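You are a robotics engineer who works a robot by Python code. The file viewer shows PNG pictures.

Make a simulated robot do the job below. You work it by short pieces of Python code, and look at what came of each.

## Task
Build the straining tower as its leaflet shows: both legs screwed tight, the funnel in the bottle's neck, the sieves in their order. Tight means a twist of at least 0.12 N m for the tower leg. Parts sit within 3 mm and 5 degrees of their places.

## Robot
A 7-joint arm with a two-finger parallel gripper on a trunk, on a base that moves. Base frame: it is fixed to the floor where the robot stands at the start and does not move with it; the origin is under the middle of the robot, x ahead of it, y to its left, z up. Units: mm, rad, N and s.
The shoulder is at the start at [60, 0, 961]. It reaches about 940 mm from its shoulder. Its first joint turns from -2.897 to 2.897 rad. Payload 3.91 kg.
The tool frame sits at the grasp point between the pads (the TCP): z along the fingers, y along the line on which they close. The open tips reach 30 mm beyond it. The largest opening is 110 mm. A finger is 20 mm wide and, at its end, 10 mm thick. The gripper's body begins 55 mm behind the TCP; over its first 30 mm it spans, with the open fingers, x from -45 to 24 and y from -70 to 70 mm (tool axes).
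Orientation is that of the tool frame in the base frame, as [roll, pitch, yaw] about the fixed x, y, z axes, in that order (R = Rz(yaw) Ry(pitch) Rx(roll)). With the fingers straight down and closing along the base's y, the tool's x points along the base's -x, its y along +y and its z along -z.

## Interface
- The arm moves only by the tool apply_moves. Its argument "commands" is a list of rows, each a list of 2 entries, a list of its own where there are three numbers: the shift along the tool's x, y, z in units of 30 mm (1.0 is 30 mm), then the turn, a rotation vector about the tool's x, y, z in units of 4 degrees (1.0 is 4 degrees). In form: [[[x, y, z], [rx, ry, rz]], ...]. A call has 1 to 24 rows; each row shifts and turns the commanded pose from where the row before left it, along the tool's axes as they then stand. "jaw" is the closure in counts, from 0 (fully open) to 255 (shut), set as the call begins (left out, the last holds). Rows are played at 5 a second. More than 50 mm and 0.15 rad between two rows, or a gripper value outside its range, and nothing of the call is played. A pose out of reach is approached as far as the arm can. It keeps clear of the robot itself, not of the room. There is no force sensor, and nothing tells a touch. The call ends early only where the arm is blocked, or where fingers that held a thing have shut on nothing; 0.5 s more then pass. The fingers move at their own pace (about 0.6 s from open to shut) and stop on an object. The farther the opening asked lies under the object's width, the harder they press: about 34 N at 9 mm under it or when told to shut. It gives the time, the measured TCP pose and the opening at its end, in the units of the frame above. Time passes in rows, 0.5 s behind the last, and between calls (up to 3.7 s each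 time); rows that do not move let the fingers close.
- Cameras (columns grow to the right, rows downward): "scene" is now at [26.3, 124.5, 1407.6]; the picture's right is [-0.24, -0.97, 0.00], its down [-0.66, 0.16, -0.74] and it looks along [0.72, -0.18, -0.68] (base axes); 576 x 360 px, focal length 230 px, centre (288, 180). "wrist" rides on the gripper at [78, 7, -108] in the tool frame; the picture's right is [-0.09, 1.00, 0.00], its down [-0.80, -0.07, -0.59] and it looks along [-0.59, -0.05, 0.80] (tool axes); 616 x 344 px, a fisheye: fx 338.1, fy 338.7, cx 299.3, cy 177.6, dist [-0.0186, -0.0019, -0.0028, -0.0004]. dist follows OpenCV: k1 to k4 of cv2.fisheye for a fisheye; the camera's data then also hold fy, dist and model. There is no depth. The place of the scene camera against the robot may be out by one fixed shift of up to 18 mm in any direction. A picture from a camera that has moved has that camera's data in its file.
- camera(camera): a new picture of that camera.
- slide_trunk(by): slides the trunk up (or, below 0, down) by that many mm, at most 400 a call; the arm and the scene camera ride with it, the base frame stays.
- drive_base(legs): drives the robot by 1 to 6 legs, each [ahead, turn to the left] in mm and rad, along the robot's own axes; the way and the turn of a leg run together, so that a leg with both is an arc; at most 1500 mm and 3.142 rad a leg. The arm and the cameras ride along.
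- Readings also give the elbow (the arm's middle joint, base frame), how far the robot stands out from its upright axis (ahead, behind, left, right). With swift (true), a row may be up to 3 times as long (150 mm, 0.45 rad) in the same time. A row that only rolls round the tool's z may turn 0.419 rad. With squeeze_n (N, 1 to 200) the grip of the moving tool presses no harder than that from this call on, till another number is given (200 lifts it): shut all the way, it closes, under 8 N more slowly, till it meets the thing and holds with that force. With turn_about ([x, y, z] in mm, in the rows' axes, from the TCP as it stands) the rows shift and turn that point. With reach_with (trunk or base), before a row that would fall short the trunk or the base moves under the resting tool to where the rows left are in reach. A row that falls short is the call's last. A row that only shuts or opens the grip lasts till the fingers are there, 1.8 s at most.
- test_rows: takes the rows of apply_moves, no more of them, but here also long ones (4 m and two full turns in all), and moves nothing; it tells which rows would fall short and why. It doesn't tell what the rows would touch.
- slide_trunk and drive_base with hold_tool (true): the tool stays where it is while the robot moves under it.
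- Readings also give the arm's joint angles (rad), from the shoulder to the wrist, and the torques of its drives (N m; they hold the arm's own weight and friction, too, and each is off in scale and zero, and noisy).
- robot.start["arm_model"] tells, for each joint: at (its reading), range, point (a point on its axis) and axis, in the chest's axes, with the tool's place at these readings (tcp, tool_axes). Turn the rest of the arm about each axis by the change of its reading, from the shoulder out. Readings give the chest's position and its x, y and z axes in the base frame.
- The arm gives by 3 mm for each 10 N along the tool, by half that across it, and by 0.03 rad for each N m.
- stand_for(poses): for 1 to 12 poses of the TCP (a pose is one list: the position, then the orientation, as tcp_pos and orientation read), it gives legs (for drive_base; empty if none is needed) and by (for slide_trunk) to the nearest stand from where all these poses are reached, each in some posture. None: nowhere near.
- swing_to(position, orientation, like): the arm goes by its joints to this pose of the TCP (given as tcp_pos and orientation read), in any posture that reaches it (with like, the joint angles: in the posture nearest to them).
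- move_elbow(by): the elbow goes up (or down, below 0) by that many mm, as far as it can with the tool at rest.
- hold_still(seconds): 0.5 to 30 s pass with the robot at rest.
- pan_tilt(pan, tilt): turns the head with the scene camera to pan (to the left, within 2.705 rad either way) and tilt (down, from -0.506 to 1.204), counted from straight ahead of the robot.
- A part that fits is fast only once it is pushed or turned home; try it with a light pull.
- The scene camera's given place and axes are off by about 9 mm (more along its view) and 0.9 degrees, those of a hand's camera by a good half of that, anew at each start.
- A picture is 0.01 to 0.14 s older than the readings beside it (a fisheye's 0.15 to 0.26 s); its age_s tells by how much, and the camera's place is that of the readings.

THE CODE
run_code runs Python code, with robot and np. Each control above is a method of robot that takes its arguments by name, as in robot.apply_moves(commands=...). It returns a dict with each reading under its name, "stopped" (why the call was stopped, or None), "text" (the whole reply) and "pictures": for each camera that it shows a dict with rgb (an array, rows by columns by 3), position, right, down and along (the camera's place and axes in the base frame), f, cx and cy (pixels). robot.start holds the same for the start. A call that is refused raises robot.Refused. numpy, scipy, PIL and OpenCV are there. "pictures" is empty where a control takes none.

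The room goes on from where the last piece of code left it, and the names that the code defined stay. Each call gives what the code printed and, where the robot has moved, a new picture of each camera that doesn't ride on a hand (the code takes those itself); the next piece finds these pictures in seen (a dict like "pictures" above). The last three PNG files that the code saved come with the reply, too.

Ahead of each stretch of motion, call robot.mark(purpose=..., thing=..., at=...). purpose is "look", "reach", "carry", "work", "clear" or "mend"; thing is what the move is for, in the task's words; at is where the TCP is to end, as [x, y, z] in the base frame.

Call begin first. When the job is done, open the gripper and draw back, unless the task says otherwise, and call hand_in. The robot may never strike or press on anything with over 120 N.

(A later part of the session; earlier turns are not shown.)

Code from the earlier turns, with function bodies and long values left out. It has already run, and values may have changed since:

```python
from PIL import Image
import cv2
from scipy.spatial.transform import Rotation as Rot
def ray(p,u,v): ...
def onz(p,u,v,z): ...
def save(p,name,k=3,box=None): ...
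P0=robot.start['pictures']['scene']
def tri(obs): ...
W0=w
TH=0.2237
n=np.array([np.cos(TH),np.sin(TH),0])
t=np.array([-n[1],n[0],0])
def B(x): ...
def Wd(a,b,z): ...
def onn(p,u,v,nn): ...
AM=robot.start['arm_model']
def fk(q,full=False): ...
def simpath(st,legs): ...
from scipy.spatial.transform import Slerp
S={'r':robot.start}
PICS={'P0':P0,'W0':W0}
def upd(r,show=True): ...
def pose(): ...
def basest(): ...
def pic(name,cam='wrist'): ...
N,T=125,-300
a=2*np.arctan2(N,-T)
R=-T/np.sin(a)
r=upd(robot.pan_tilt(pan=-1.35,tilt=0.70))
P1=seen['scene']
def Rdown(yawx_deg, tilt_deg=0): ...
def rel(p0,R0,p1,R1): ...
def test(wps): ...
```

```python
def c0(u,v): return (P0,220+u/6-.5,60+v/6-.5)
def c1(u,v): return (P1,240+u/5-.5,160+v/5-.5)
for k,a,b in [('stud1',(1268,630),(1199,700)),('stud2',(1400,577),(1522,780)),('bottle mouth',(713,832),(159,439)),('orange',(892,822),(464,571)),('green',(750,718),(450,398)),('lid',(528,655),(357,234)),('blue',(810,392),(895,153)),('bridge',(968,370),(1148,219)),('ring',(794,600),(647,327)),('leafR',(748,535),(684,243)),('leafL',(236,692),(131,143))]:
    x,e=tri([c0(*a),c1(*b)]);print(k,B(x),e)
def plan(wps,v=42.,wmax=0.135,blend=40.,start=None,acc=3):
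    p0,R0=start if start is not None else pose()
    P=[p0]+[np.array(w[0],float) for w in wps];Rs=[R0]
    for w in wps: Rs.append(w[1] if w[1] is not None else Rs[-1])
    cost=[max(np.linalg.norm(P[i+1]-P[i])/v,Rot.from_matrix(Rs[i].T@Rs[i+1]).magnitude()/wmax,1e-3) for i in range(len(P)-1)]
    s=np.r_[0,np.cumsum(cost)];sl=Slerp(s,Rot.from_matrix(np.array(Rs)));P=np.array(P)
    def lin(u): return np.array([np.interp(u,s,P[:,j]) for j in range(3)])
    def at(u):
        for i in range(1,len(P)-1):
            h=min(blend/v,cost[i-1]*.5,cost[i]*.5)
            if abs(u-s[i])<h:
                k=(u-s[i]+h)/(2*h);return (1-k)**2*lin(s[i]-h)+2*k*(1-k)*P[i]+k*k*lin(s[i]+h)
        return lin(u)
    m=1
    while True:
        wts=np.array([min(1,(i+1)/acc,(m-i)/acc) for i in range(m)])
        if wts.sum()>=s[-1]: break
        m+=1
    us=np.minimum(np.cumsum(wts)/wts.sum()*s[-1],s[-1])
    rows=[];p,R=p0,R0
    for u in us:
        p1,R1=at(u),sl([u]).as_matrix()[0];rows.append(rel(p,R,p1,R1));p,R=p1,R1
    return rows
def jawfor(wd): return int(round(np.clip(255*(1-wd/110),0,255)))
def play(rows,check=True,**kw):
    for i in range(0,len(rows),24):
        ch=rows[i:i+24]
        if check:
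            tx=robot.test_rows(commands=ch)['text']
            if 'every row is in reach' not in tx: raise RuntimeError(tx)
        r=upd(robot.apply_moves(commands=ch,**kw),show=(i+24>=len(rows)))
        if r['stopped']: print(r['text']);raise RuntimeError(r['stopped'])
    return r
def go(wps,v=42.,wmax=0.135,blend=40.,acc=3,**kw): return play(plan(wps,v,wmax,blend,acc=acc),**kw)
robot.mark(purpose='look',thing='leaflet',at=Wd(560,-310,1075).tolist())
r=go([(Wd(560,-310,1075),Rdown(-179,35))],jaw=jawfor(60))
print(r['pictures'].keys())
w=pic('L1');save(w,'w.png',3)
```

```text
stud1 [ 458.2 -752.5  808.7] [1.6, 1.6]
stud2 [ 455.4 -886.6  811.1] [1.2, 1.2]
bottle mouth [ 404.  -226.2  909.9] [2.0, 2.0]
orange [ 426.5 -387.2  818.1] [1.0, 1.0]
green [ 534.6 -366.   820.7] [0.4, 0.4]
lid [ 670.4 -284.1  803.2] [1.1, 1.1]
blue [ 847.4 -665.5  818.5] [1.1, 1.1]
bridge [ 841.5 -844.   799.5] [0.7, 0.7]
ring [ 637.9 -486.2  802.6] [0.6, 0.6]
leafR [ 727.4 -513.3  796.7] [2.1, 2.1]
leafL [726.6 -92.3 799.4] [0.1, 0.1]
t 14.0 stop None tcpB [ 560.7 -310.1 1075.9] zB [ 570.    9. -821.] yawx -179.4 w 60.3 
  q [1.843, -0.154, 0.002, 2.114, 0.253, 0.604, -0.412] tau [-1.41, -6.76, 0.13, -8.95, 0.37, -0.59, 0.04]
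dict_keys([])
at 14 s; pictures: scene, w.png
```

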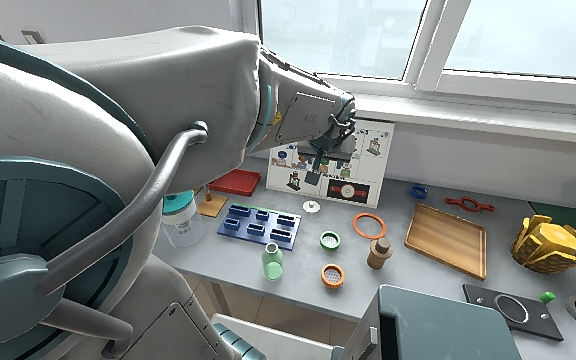

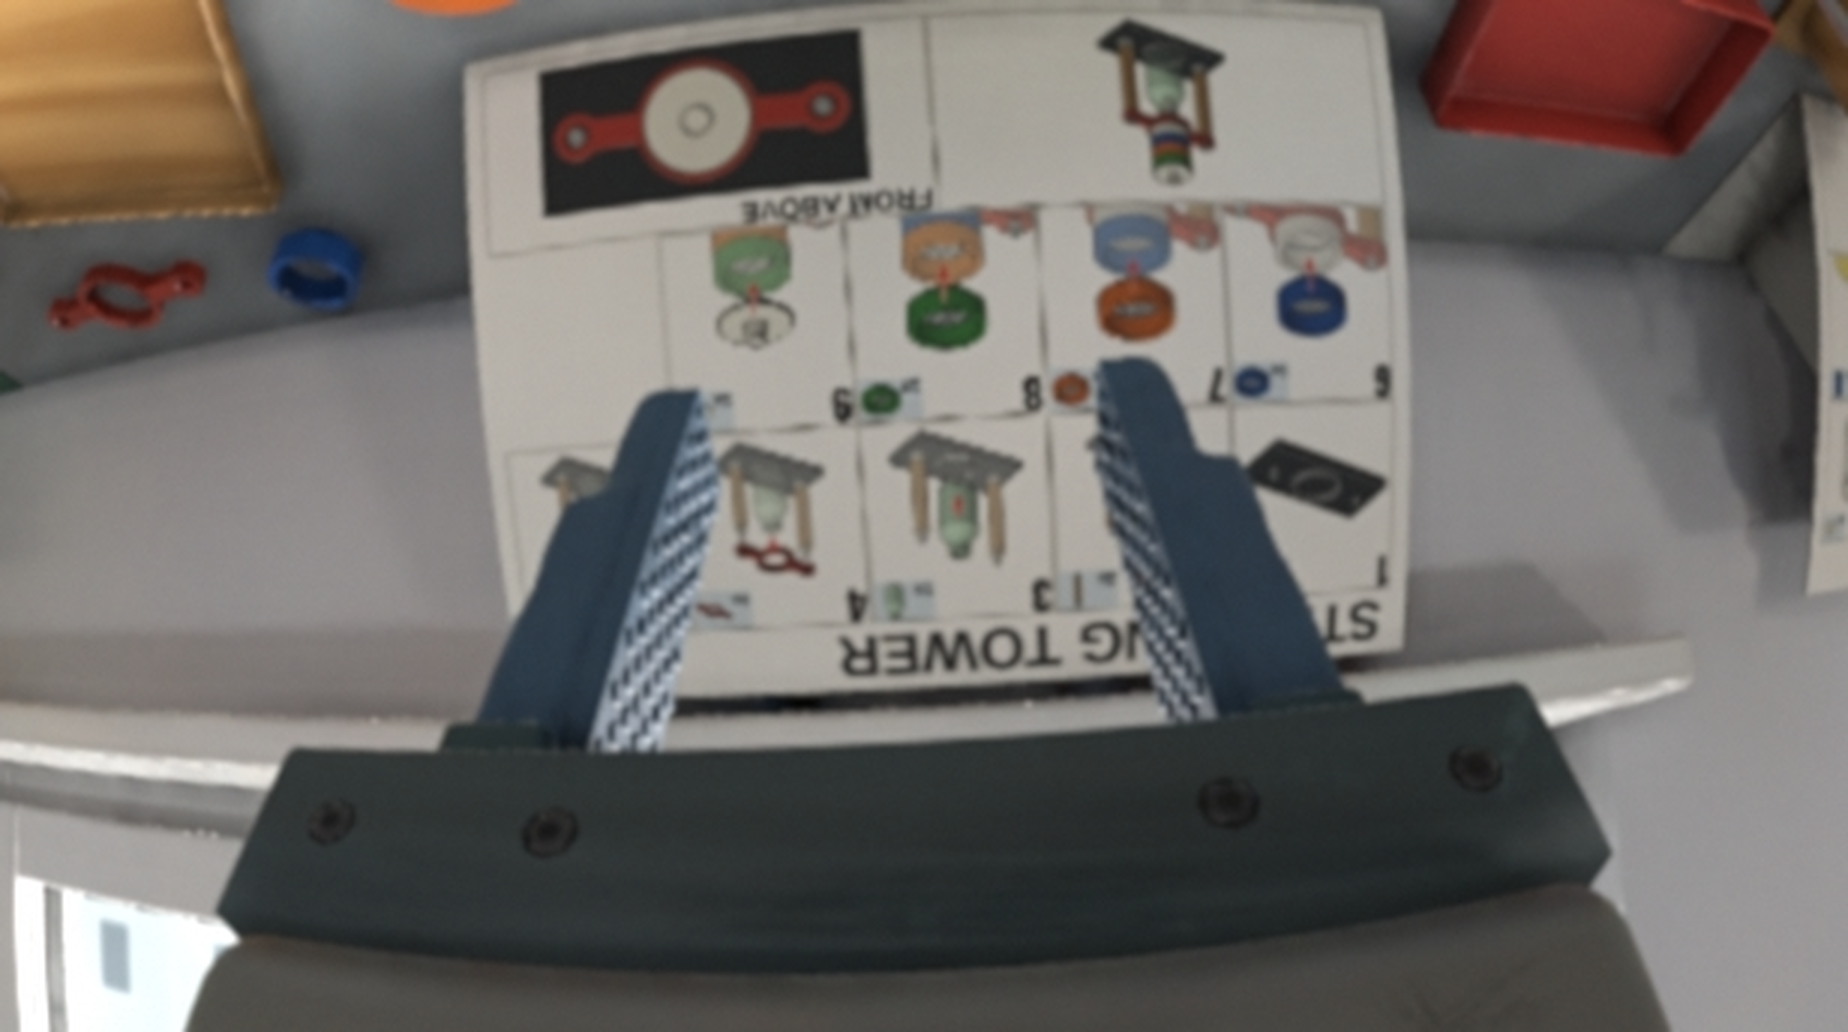

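```python
PICS['P2']=seen['scene']
robot.mark(purpose='reach',thing='tower leg',at=Wd(555,-155,1075).tolist())
r=upd(robot.drive_base(legs=[[155,-0.02]]));print(basest())
w=pic('L2')
Image.fromarray(w['rgb']).rotate(180).resize((1848,1032),Image.LANCZOS).save('w.png')
```

```text
t 15.7 stop None tcpB [ 555.6 -162.6 1075.8] zB [ 570.    0. -821.] yawx 179.7 w 60.3 
  q [1.843, -0.154, 0.0, 2.114, 0.253, 0.604, -0.414] tau [-1.16, -6.84, 0.27, -8.33, 0.21, -0.65, 0.05]
(np.float64(132.47621974276387), np.float64(-138.95057107715294), 1.5863)
at 16 s; pictures: scene, w.png
```

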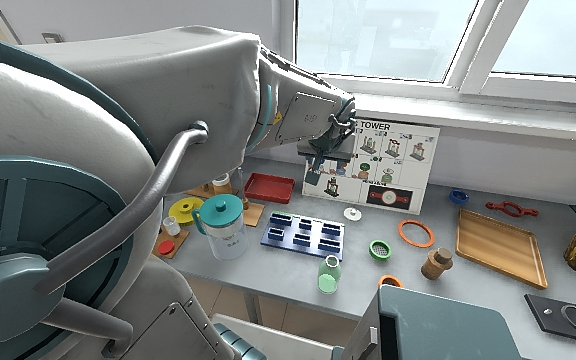

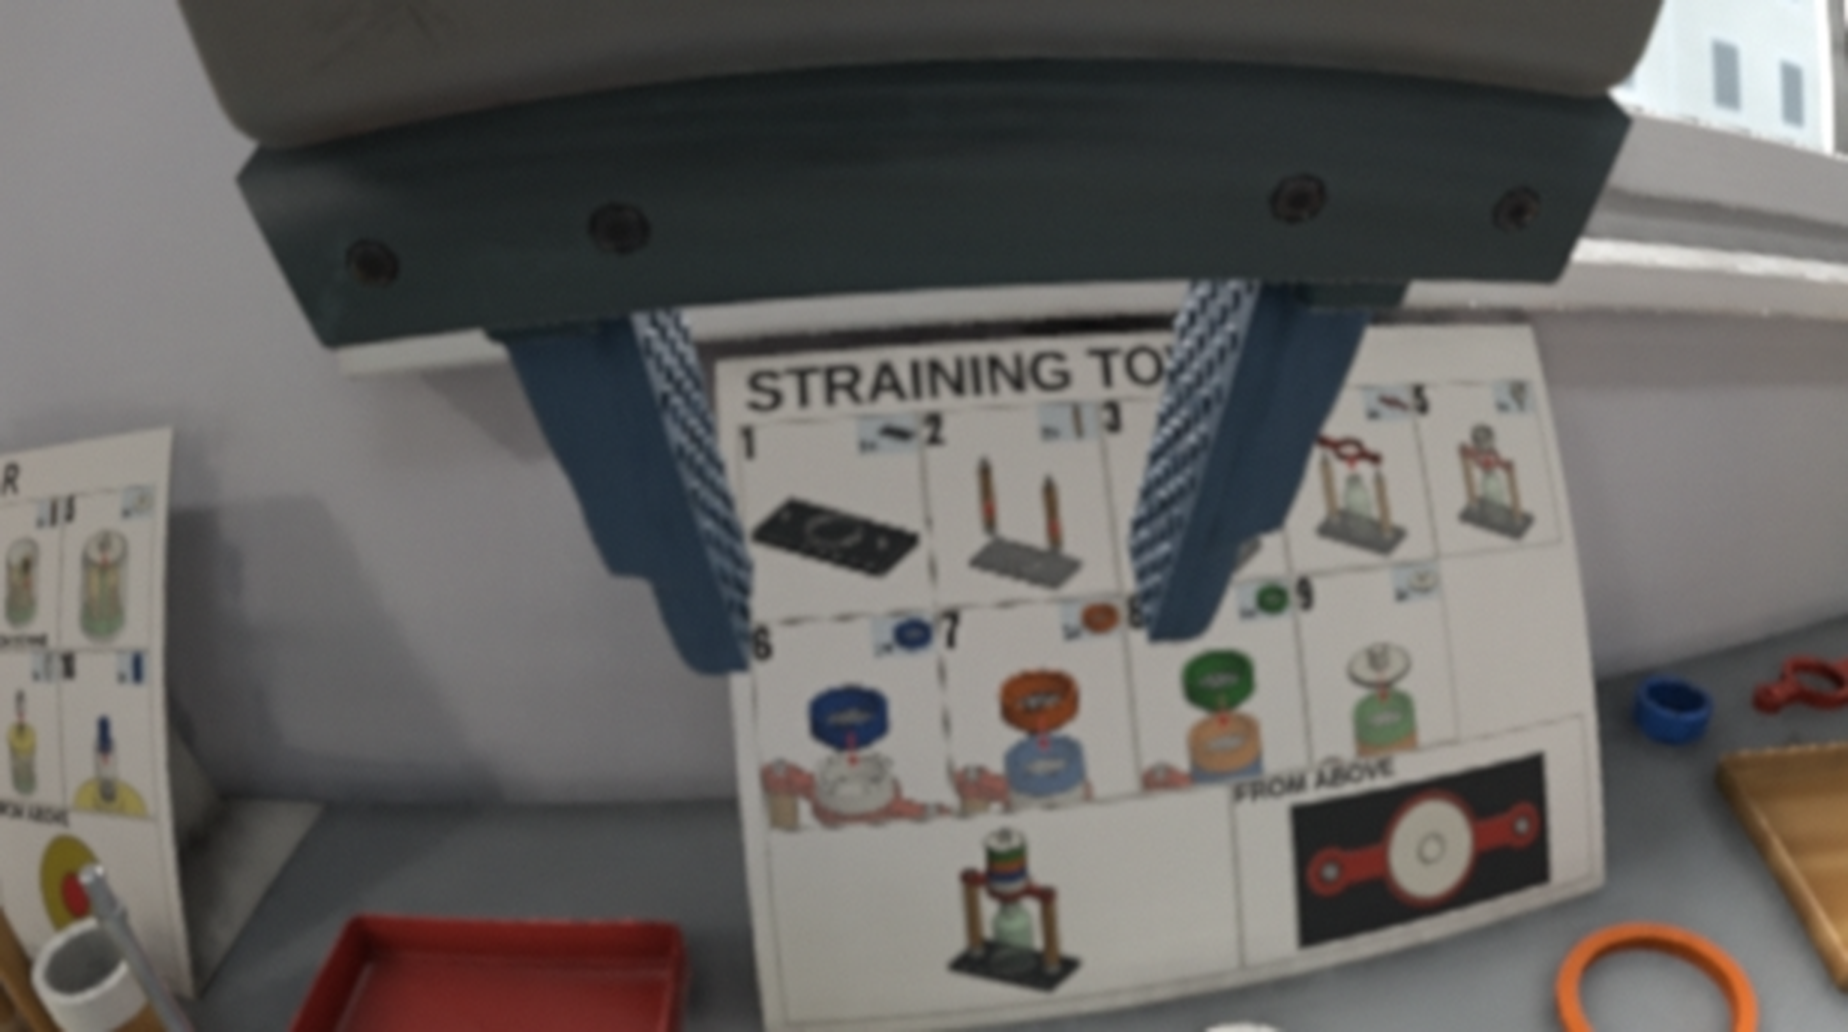

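```python
PICS['P3']=seen['scene']
from PIL import ImageDraw
np.set_printoptions(precision=4,suppress=True)
for k in ('W0','L1','L2'):
    p=PICS[k]
    if 'tcp' not in p: p['tcp']=np.array(robot.start['tcp_pos']);p['R']=Rot.from_euler('xyz',robot.start['orientation']).as_matrix();p['width']=109.9
    print(k,p['R'].T@(p['position']-p['tcp']),(p['R'].T@np.c_[p['right'],p['down'],p['along']]).T.ravel())
np.set_printoptions(precision=1,suppress=True)
KW=np.array([[338.1,0,299.3],[0,338.7,177.6],[0,0,1.]]);DW=np.array(W0['dist'],float)
def proj(p,X):
    X=np.atleast_2d(X);Rc=np.c_[p['right'],p['down'],p['along']];Y=(X-p['position'])@Rc
    if p.get('dist') is not None:
        r=np.hypot(Y[:,0],Y[:,1])+1e-12;th=np.arctan2(r,Y[:,2]);d=p['dist']
        td=th*(1+d[0]*th**2+d[1]*th**4+d[2]*th**6+d[3]*th**8)
        return np.c_[p['f']*td*Y[:,0]/r+p['cx'],p['fy']*td*Y[:,1]/r+p['cy']]
    return np.c_[p['f']*Y[:,0]/Y[:,2]+p['cx'],p['f']*Y[:,1]/Y[:,2]+p['cy']]
def view(p,name,box=None,k=3,curves=(),dots=(),grid=0,gam=1.0):
    a=p['rgb']
    if gam!=1: a=(255*(a/255.)**gam).astype(np.uint8)
    im=Image.fromarray(a)
    if box is None: box=(0,0,im.width,im.height)
    im=im.crop(box);im=im.resize((int(im.width*k),int(im.height*k)),Image.BICUBIC);d=ImageDraw.Draw(im)
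    f=lambda uv:((uv[0]+.5-box[0])*k,(uv[1]+.5-box[1])*k)
    if grid:
        for u in range((box[0]//grid+1)*grid,box[2],grid):
            x=f((u,0))[0];d.text((x+2,2),str(u),fill=(255,255,0))
            for v in range((box[1]//grid+1)*grid,box[3],grid):
                y=f((u,v))[1];d.line([x-2,y,x+2,y],fill=(255,255,0));d.line([x,y-2,x,y+2],fill=(255,255,0))
        for v in range((box[1]//grid+1)*grid,box[3],grid): d.text((2,f((0,v))[1]-5),str(v),fill=(255,255,0))
    cols=[(255,0,255),(0,255,255),(0,255,0),(255,60,60)]
    for i,c in enumerate(curves): d.line([f(q) for q in c],fill=cols[i%4],width=1)
    for q in dots:
        x,y=f(q);d.ellipse([x-2,y-2,x+2,y+2],fill=(255,0,0))
    if name: im.save(name)
    return im
def side(ims,name):
    o=Image.new('RGB',(sum(i.width for i in ims),max(i.height for i in ims)));x=0
    for i in ims: o.paste(i,(x,0));x+=i.width
    o.save(name)
CT=np.mean([PICS[k]['R'].T@(PICS[k]['position']-PICS[k]['tcp']) for k in ('W0','L1','L2')],0)
CR=Rot.from_matrix([PICS[k]['R'].T@np.c_[PICS[k]['right'],PICS[k]['down'],PICS[k]['along']] for k in ('W0','L1','L2')]).mean().as_matrix()
def toolcam(p,ct=None,cr=None):
    ct=CT if ct is None else ct;cr=CR if cr is None else cr
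    q=dict(p);q.update(position=ct,right=cr[:,0],down=cr[:,1],along=cr[:,2]);return q
def seg(*P,m=12): return np.vstack([np.linspace(a,b,m) for a,b in zip(P[:-1],P[1:])])
def pads(p): return [proj(toolcam(p),seg([10,s*p['width']/2,-40],[10,s*p['width']/2,30],[-10,s*p['width']/2,30],[-10,s*p['width']/2,-40])) for s in (-1,1)]
side([view(W0,None,(120,120,220,230),8,pads(W0),grid=10,gam=.7),view(W0,None,(390,105,490,215),8,pads(W0),grid=10,gam=.7)],'a.png')
w=PICS['L2']
side([view(w,None,(170,110,270,220),8,pads(w),grid=10,gam=.7),view(w,None,(340,105,440,215),8,pads(w),grid=10,gam=.7)],'b.png')
```

```text
W0 [  77.9258    6.011  -109.6632] [-0.088   0.9961 -0.0011 -0.801  -0.0714 -0.5945 -0.5923 -0.0515  0.8041]
L1 [  79.1676    5.8748 -108.777 ] [-0.0888  0.9961 -0.     -0.8011 -0.0714 -0.5943 -0.592  -0.0528  0.8043]
L2 [  78.3308    5.9811 -108.5553] [-0.0867  0.9963  0.0016 -0.8011 -0.0687 -0.5945 -0.5922 -0.0528  0.804 ]
at 16 s; pictures: a.png, b.png
```

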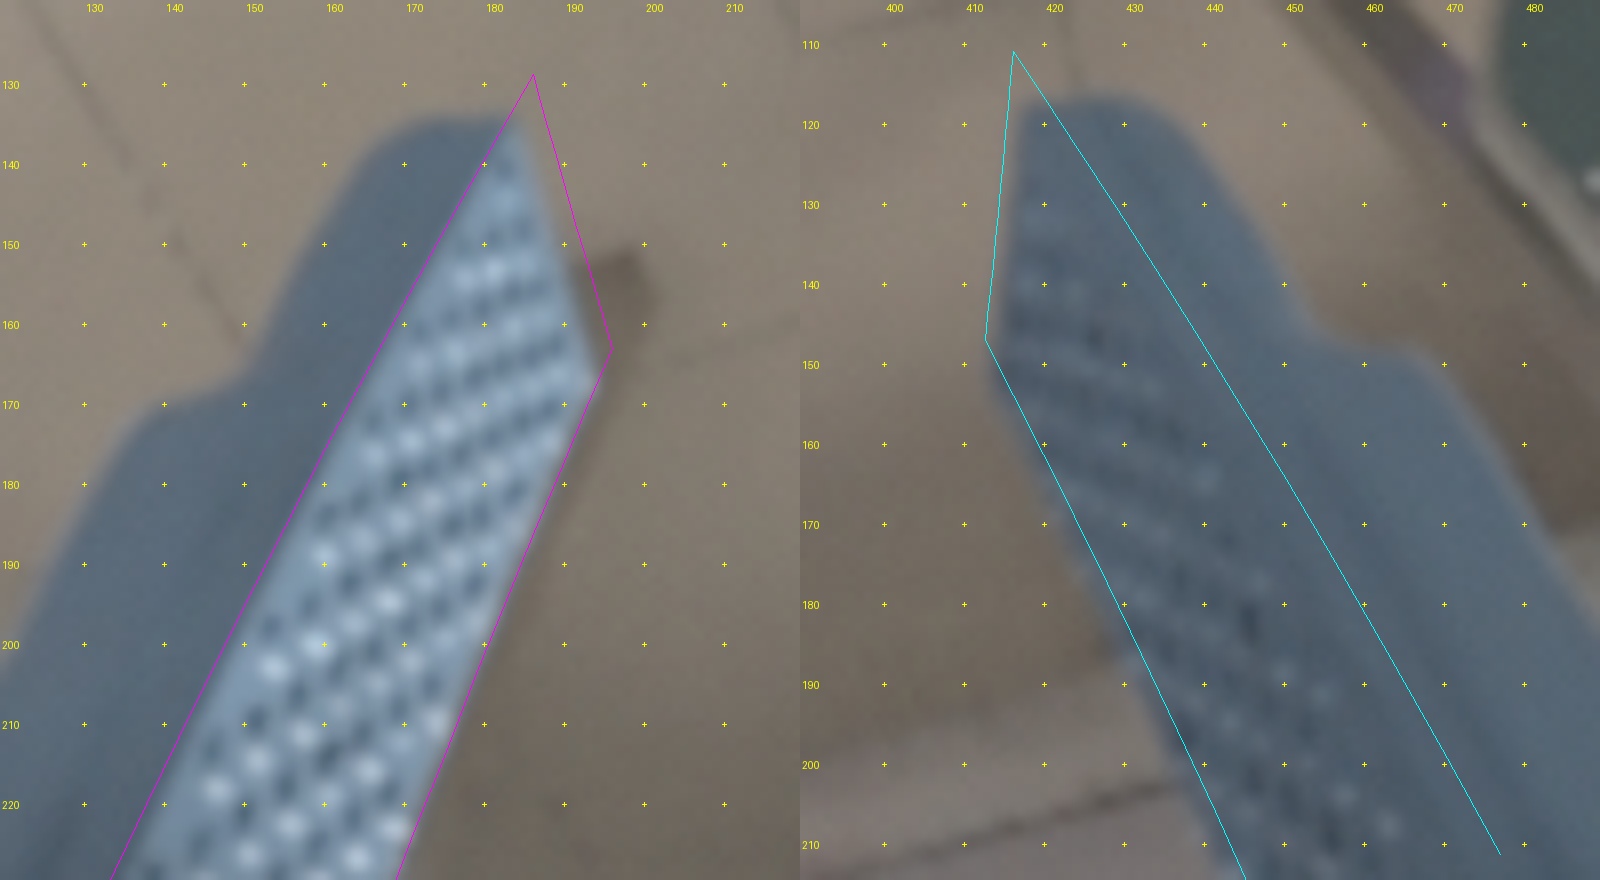

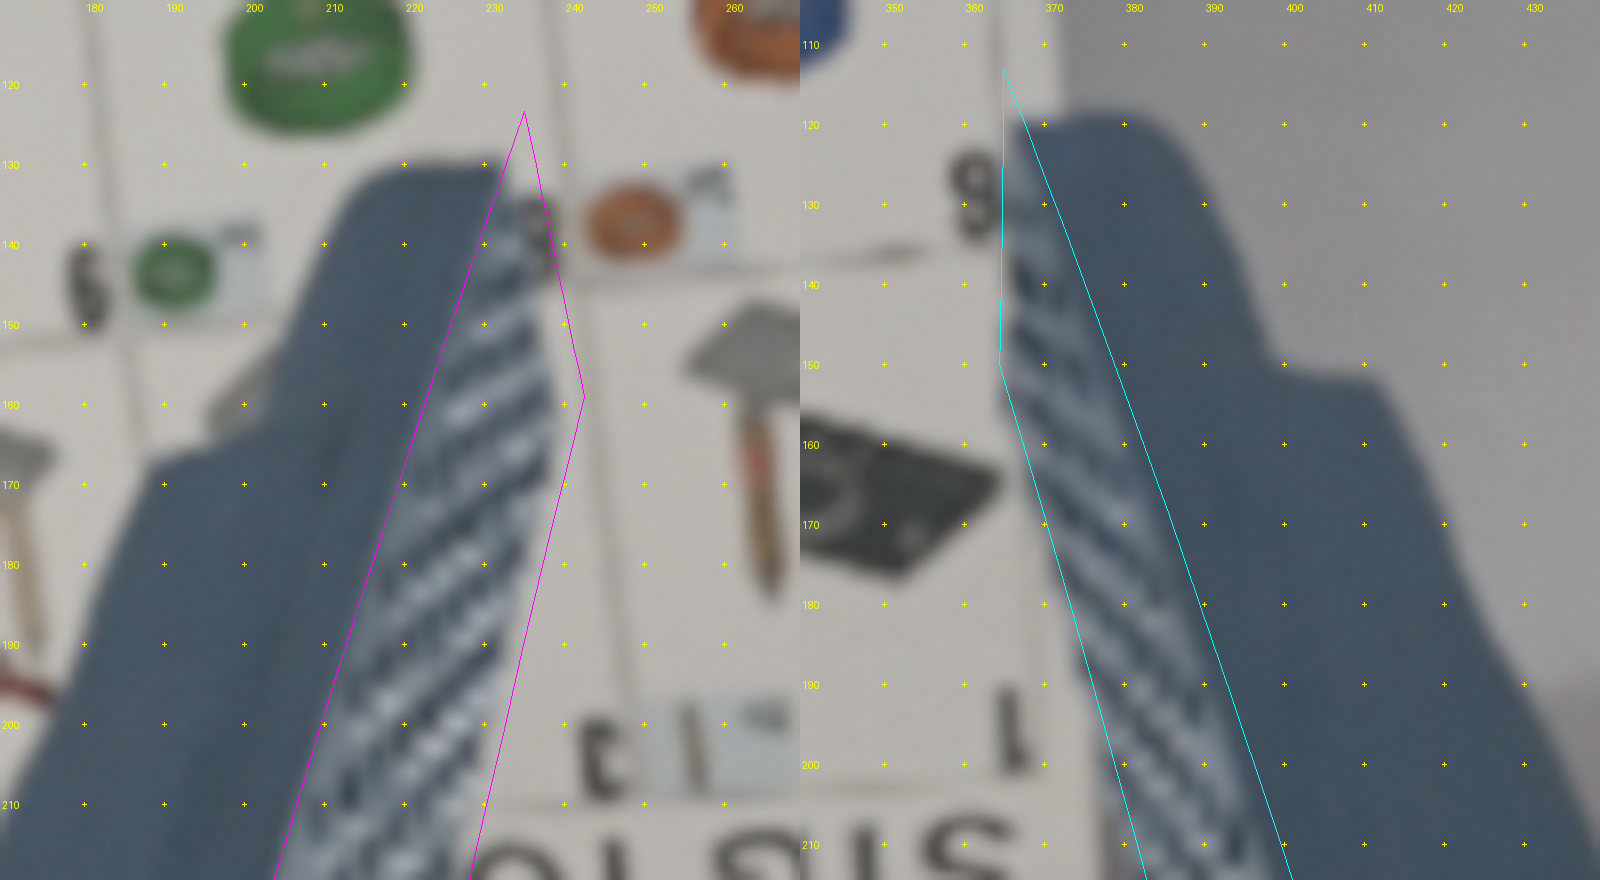

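```python
def rw(k,u,v): return (PICS[k],615-(u/3-.5),343-(v/3-.5))
def s3(k,u,v): return (PICS[k],u/3-.5,v/3-.5)
for k,o in [('rod',[rw('L2',92,878),s3('P0',632,513)]),('funnel',[rw('L2',85,962),s3('P0',537,587)]),('leaf2top',[rw('L2',171,428),s3('P0',434,345)]),('leaf2bot',[rw('L2',190,1000),s3('P0',545,617)]),('sill',[rw('L2',342,372),s3('P0',549,308)]),('leaftopL',[rw('L2',717,362),s3('P0',716,290),s3('L1',1403,648)]),('leafR',[rw('L2',1603,885),c0(748,535),c1(684,243),s3('L1',465,65)]),('jugknob',[s3('P0',691,618),(PICS['P3'],221,204)])]:
    x,e=tri(o);print(k,B(x),e)
def ca(u,v): return (P0,100+u/8-.5,160+v/8-.5)
for b,tp in [((340,512),(176,262)),((492,465),(350,210))]:
    x=onz(*ca(*b),805);print(B(x),B(onn(*ca(*tp),n@x)))
```

```text
rod [603.3  87.  972.9] [8.2, 8.2]
funnel [650.  196.2 879.3] [7.4, 7.4]
leaf2top [ 870.4  222.6 1052.3] [12.4, 12.4]
leaf2bot [701.1 209.3 798.1] [1.1, 1.1]
sill [ 872.2  101.  1067.8] [13.2, 13.2]
leaftopL [ 880.3  -88.7 1047.7] [11.2, 15.9, 5.4]
leafR [ 734.6 -512.2  782.2] [8.8, 10.4, 8.3, 9.1]
jugknob [454.5  74.4 977. ] [0.2, 0.2]
[667.3 331.6 805. ] [667.3 328.7 946.7]
[665.4 275.  805. ] [665.4 272.4 949.2]
at 16 s; pictures: none, as the robot has not moved
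```

```python
robot.mark(purpose='reach',thing='tower leg',at=Wd(666,331,935).tolist())
r=upd(robot.slide_trunk(by=150,hold_tool=True))
r=go([(Wd(600,120,1085),Rdown(185,10)),(Wd(655,322,1040),Rdown(190,0))],blend=120,jaw=jawfor(50))
w=pic('A1');view(w,'w.png',k=3,grid=20)
```

```text
t 18.4 stop None tcpB [ 555.  -162.7 1074. ] zB [ 569.    0. -822.] yawx 179.7 w 60.3 
  q [1.827, 0.063, -0.017, 2.372, 0.899, 0.185, -1.096] tau [-1.79, -9.44, 0.63, -6.88, 0.19, -0.29, 0.11]
t 21.6 stop None tcpB [ 658.5  323.6 1040.1] zB [    3.    -4. -1000.] yawx -170.0 w 50.3 
  q [0.913, 0.887, -0.042, 0.997, 0.028, 1.257, 0.468] tau [-0.97, -23.75, 0.73, -7.73, 0.2, -0.23, 0.06]
at 22 s; pictures: scene, w.png
```

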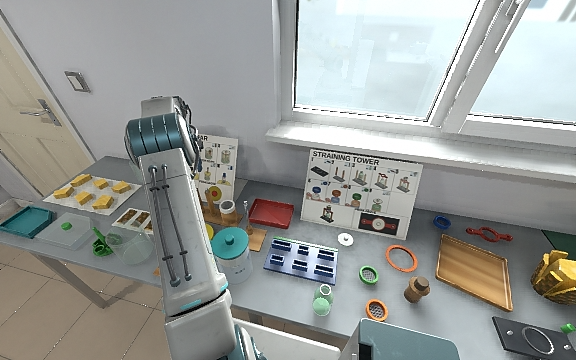

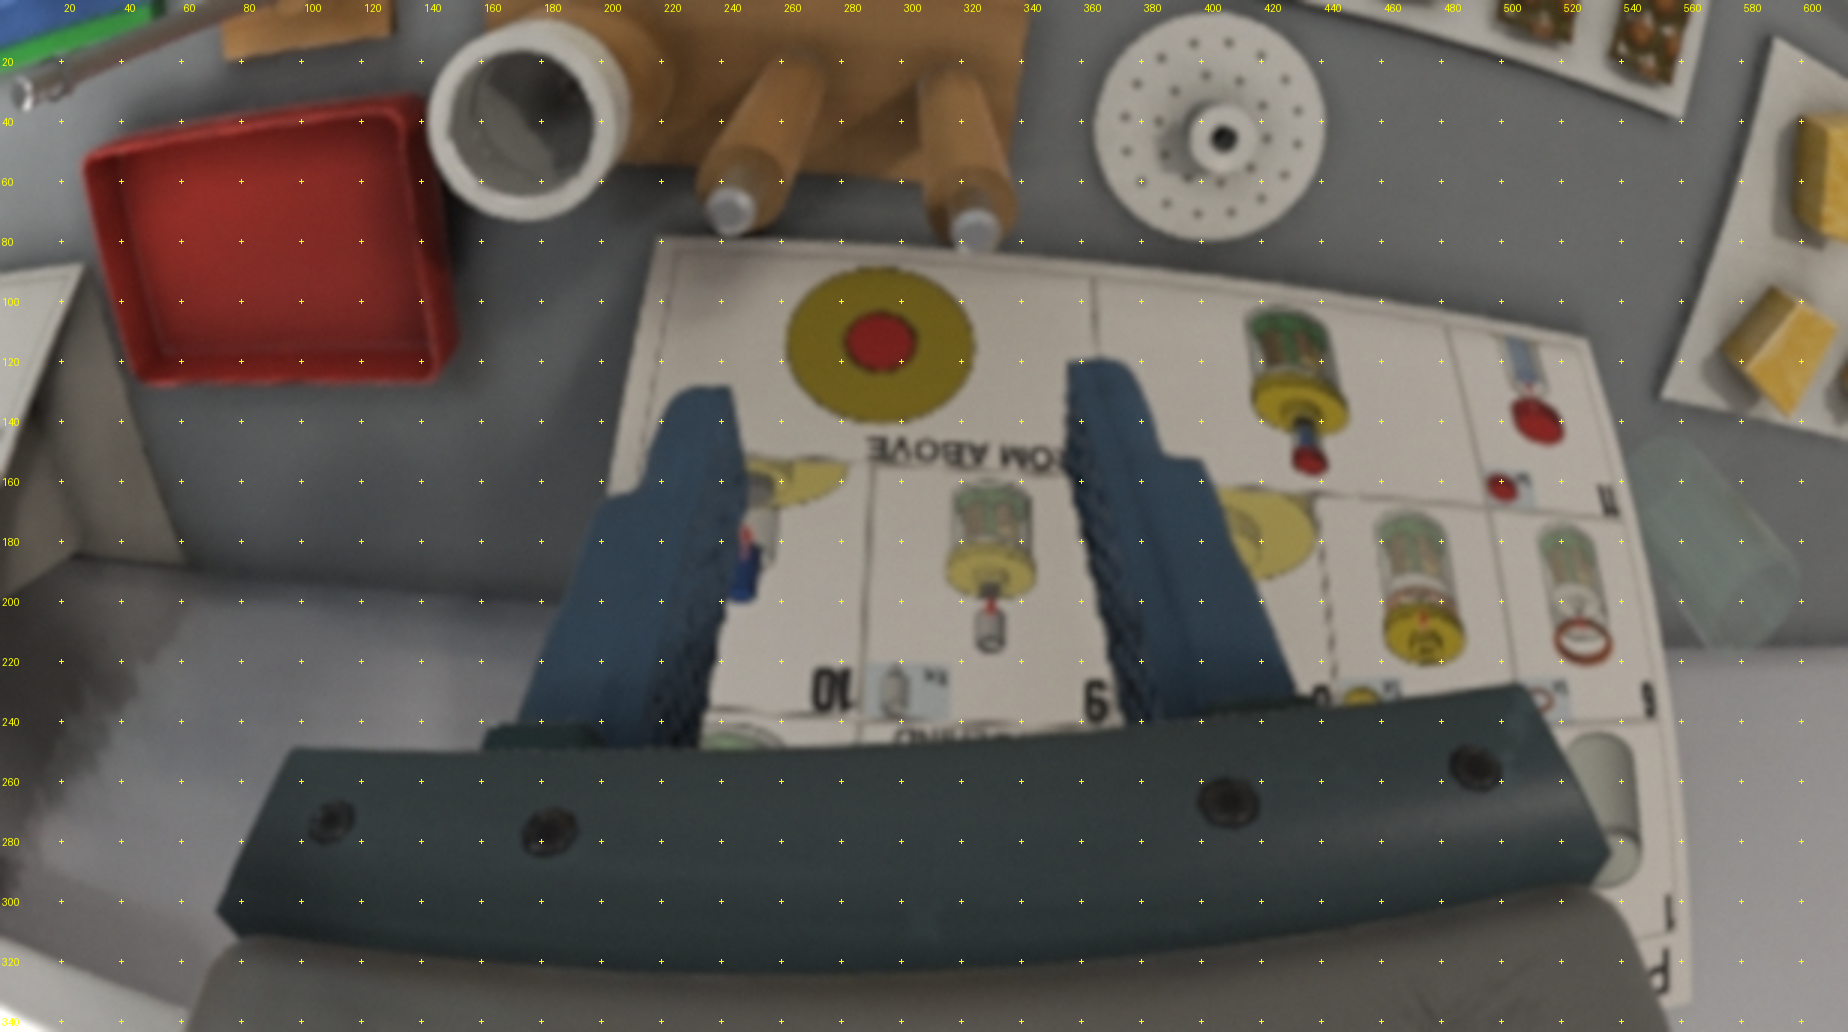

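```python
PICS['P4']=seen['scene']
A1=PICS['A1']
for o in ([(A1,325,77),ca(176,262)],[(A1,243,69.7),ca(350,210)]):
    x,e=tri(o);print(B(x),e)
L1=onz(A1,325,77,950);print(B(L1))
r=go([(np.r_[L1[:2],1000],Rdown(270))])
w=pic('A2');view(w,'w.png',k=3,grid=20)
```

```text
[646.6 329.2 960.2] [7.3, 7.3]
[650.1 278.  954.9] [9.7, 9.7]
[647.6 337.  950. ]
t 24.6 stop None tcpB [ 644.7  335.1 1002.4] zB [   -1.     4. -1000.] yawx -90.0 w 50.3 
  q [1.037, 0.935, 0.265, 1.056, -0.227, 1.173, -0.771] tau [-1.78, -23.52, 2.23, -7.56, -0.01, -0.17, 0.03]
at 25 s; pictures: scene, w.png
```

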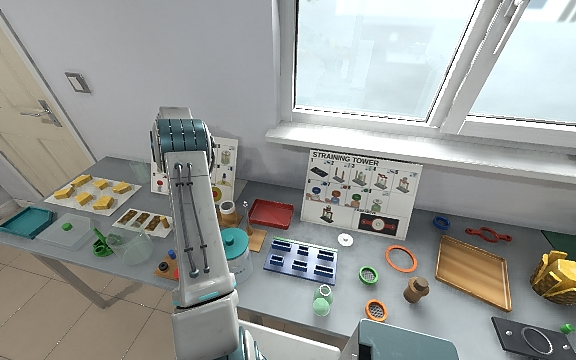

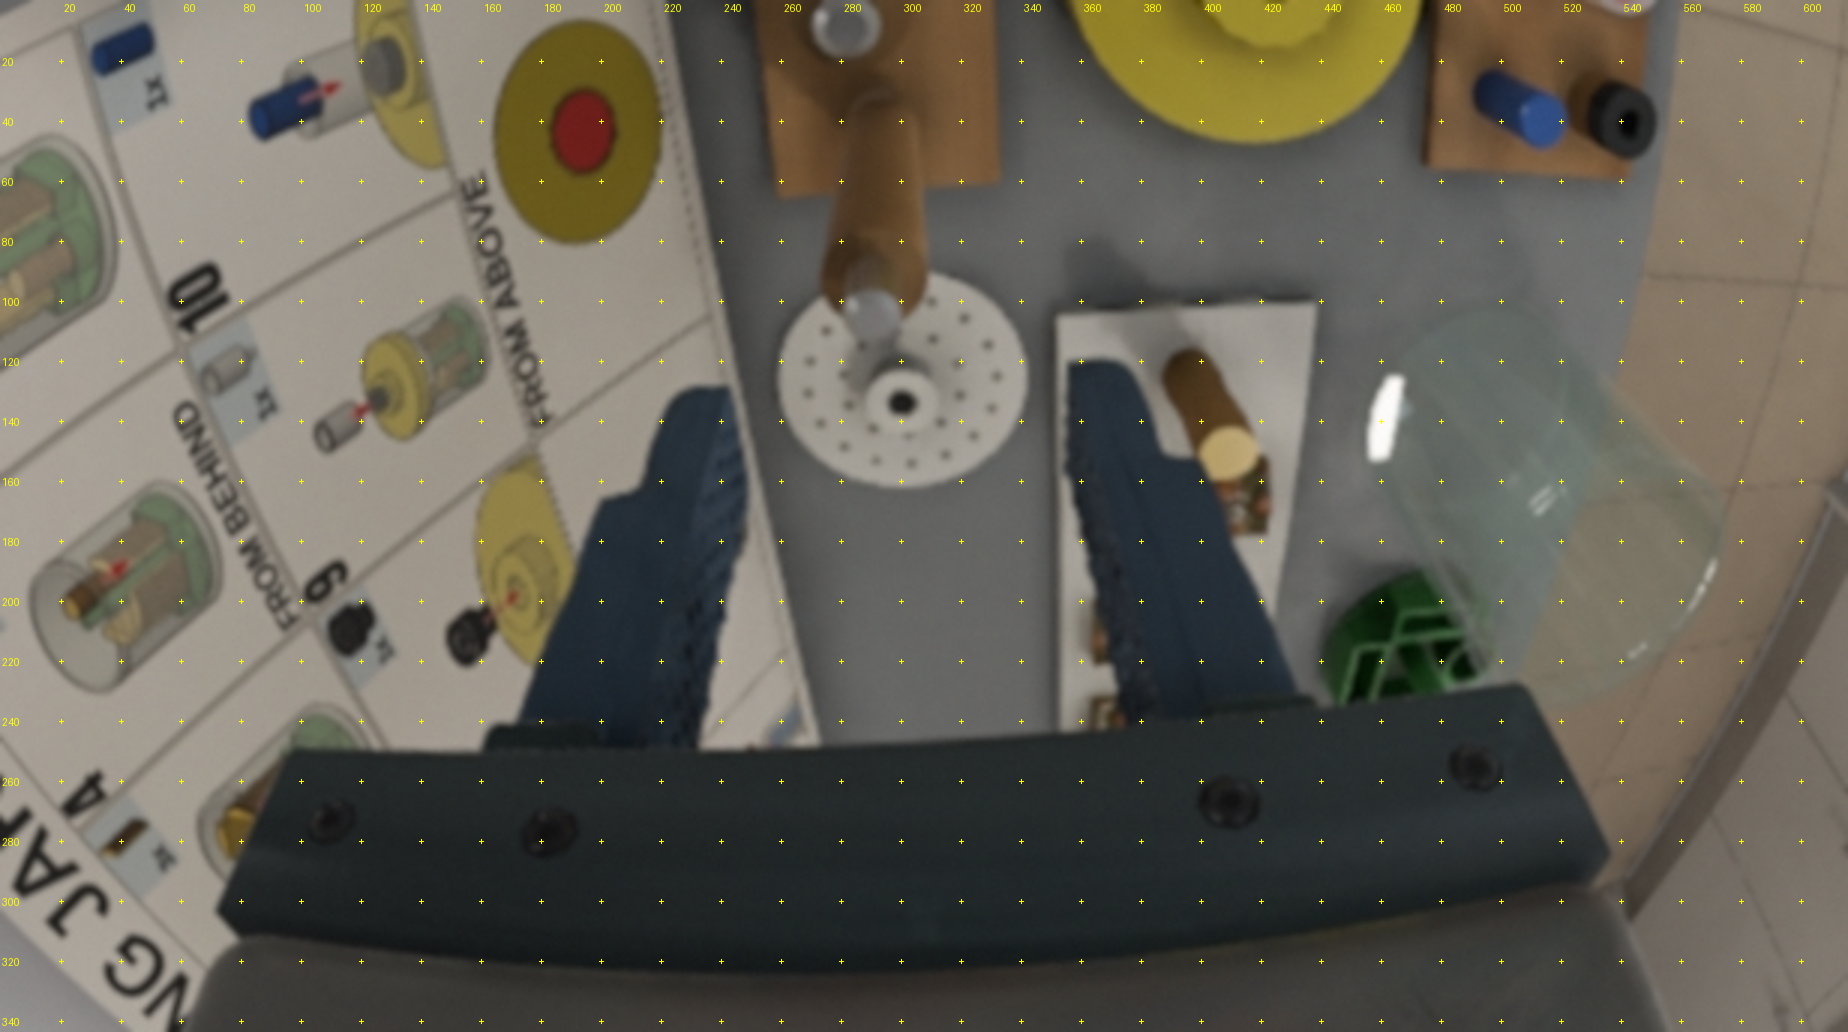

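```python
from scipy.optimize import least_squares
from scipy.ndimage import map_coordinates, gaussian_filter
A2=PICS['A2']
def fkpose():
    r=S['r'];p,R=fk(r['joint angles']);C=np.array(r['chest axes']).T
    return C@p+np.array(r['chest position']),C@R
print(S['r']['text']);p,R=fkpose();print(B(p),B(R[:,2])*1000)
for i in range(3):
    r=robot.camera(camera='wrist');print(r['tcp_pos'],r['orientation'],r['pictures']['wrist']['position'],np.abs(r['pictures']['wrist']['rgb'].astype(int)-A2['rgb']).mean(),r['t'])
def rect(p,o,ex,ey,xr,yr,res=1.0):
    xs=np.arange(xr[0],xr[1],res);ys=np.arange(yr[0],yr[1],res);X,Y=np.meshgrid(xs,ys)
    Pw=o+X.reshape(-1,1)*ex+Y.reshape(-1,1)*ey;uv=proj(p,Pw).reshape(X.shape+(2,)).astype(np.float32)
    return cv2.remap(p['rgb'],uv[...,0],uv[...,1],cv2.INTER_CUBIC),uv
for k,o in dict(pin1=[(A1,325,77),(A2,290.3,104)],pin2=[(A1,243,69.7),(A2,281.5,8.5)],hole=[(A1,407.5,45.5),(A2,300.3,133.5)],red=[(A1,293.2,113.5),(A2,194,43)],x1=[(A1,311.5,225),(A2,51,31)]).items():
    x,e=tri(o);print(k,B(x),e)
xa=tri([(A1,293.2,113.5),(A2,194,43)])[0];xb=tri([(A1,311.5,225),(A2,51,31)])[0]
ey=xb-xa;ey-=t*(t@ey);ey/=np.linalg.norm(ey)
ra,ua=rect(A1,xa,-t,-ey,(-300,100),(-220,70),0.5);rb,ub=rect(A2,xa,-t,-ey,(-300,100),(-220,70),0.5)
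Image.fromarray(np.hstack([ra,rb])).save('a.png')
side([view(A1,None,(220,0,450,110),4,grid=10,gam=.7),view(A2,None,(240,0,360,170),6,grid=10,gam=.7)],'b.png')
```

```text
t: 24.6
tcp_pos: [554.3, 469.8, 1002.4]
orientation: [3.141, 0.004, -1.347]
width: 50.3
joint angles: [1.037, 0.935, 0.265, 1.056, -0.227, 1.173, -0.771]
joint torques: [-1.78, -23.52, 2.23, -7.56, -0.01, -0.17, 0.03]
elbow: [373.1, 182.3, 1307.0]
joints allow a turn about the tool's z of: [4.189, -2.443]
trunk travel left (down, up): [-556.0, 54.0]
robot x, y, heading: [160.0, -106.0, 1.81]
stands out: [522.0, 258.0, 258.0, 579.0]
chest position: [162.0, -108.7, 1112.1]
chest axes: [[-0.2407, 0.9706, 0.0001], [-0.9706, -0.2407, 0.0], [0.0, -0.0001, 1.0]]
head pan, tilt: [-1.347, 0.7]
[ 646.8  336.1 1003.3] [    0.9     5.1 -1000. ]
Traceback (most recent call last):
  File "code14", line 10, in <module>
    r=robot.camera(camera='wrist');print(r['tcp_pos'],r['orientation'],r['pictures']['wrist']['position'],np.abs(r['pictures']['wrist']['rgb'].astype(int)-A2['rgb']).mean(),r['t'])
                                         ~^^^^^^^^^^^
KeyError: 'tcp_pos'
at 25 s; pictures: none, as the robot has not moved
```

```python
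np.set_printoptions(precision=2,suppress=True)
for i in range(3):
    r=robot.camera(camera='wrist');print(r['text'],r['pictures']['wrist']['position'],r['pictures']['wrist']['along']*1000,np.abs(r['pictures']['wrist']['rgb'].astype(int)-A2['rgb']).mean())
np.set_printoptions(precision=1,suppress=True)
def rect(p,o,ex,ey,xr,yr,res=1.0):
    xs=np.arange(xr[0],xr[1],res);ys=np.arange(yr[0],yr[1],res);X,Y=np.meshgrid(xs,ys)
    Pw=o+X.reshape(-1,1)*ex+Y.reshape(-1,1)*ey;uv=proj(p,Pw).reshape(X.shape+(2,)).astype(np.float32)
    return cv2.remap(p['rgb'],uv[...,0],uv[...,1],cv2.INTER_CUBIC),uv
for k,o in dict(pin1=[(A1,325,77),(A2,290.3,104)],pin2=[(A1,243,69.7),(A2,281.5,8.5)],hole=[(A1,407.5,45.5),(A2,300.3,133.5)],red=[(A1,293.2,113.5),(A2,194,43)],x1=[(A1,311.5,225),(A2,51,31)]).items():
    x,e=tri(o);print(k,B(x),e)
xa=tri([(A1,293.2,113.5),(A2,194,43)])[0];xb=tri([(A1,311.5,225),(A2,51,31)])[0]
ey=xb-xa;ey-=t*(t@ey);ey/=np.linalg.norm(ey)
ra,ua=rect(A1,xa,-t,-ey,(-300,100),(-220,70),0.5);rb,ub=rect(A2,xa,-t,-ey,(-300,100),(-220,70),0.5)
Image.fromarray(np.hstack([ra,rb])).save('a.png')
side([view(A1,None,(220,0,450,110),4,grid=10,gam=.7),view(A2,None,(240,0,360,170),6,grid=10,gam=.7)],'b.png')
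```

```text
taken [ 564.9  391.8 1110. ] [ -81.8  592.1 -801.8] 10.925673890063425
taken [ 564.9  391.8 1110. ] [ -81.8  592.1 -801.8] 3.6753105179704018
taken [ 564.9  391.8 1110. ] [ -81.8  592.1 -801.8] 3.3249773482331624
pin1 [651.5 337.3 933.2] [2.3, 2.3]
pin2 [650.5 282.  933.8] [2.3, 2.3]
hole [654.3 443.7 777.9] [2.1, 2.1]
red [744.9 320.9 801.3] [2.0, 2.0]
x1 [ 299.1  261.7 1463.4] [25.2, 25.2]
at 25 s; pictures: a.png, b.png
```

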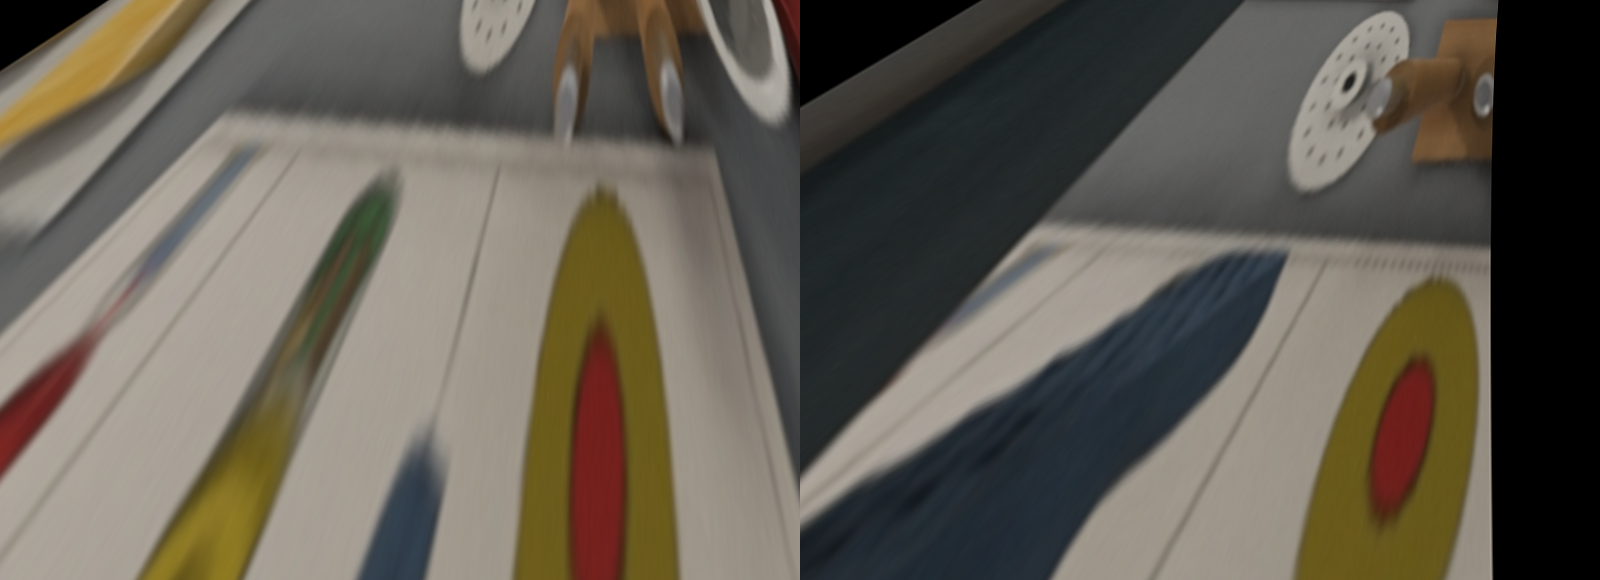

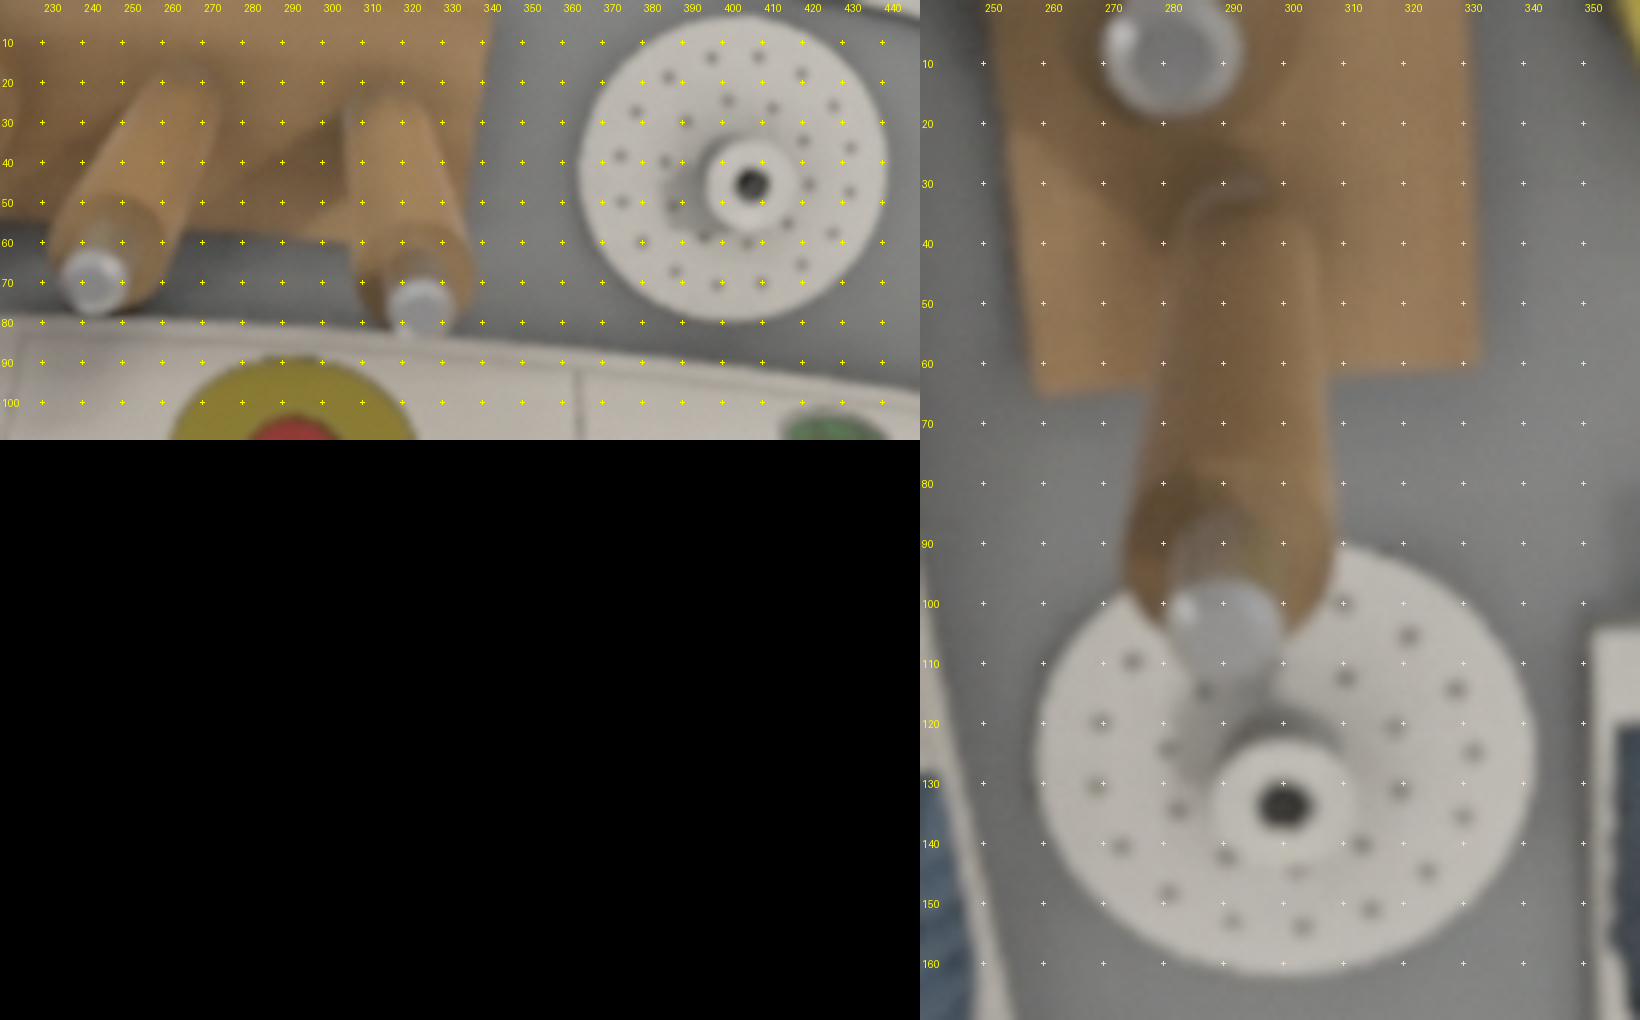

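```python
xa=tri([(A1,293.2,113.5),(A2,194,43)])[0];xb,e=tri([s3('A1',824,688),s3('A2',196,283)]);print(B(xb),e)
ey=xb-xa;ey-=t*(t@ey);ey/=np.linalg.norm(ey);print(B(ey)*100)
ra,ua=rect(A1,xa,-t,-ey,(-300,100),(-220,70),0.5);rb,ub=rect(A2,xa,-t,-ey,(-300,100),(-220,70),0.5)
Image.fromarray(np.hstack([ra,rb])).save('a.png')
xc,e=tri([s3('L1',697,119),rw('L2',1432,848)]);print(B(xc),e)
xd,e=tri([s3('L1',1311,305),rw('L2',849,716)]);print(B(xd),e)
rc,uc=rect(PICS['L1'],xc,-t,-ey,(-330,130),(-270,70),0.6);rd,ud=rect(PICS['L2'],xc,-t,-ey,(-330,130),(-270,70),0.6)
Image.fromarray(np.hstack([rc,rd])).save('b.png')
```

```text
[813.6 310.5 917.5] [0.8, 0.8]
[50.9  0.  86.1]
[ 758.3 -397.8  813. ] [1.0, 1.0]
[ 811.2 -130.3  894.5] [1.1, 1.1]
at 25 s; pictures: a.png, b.png
```

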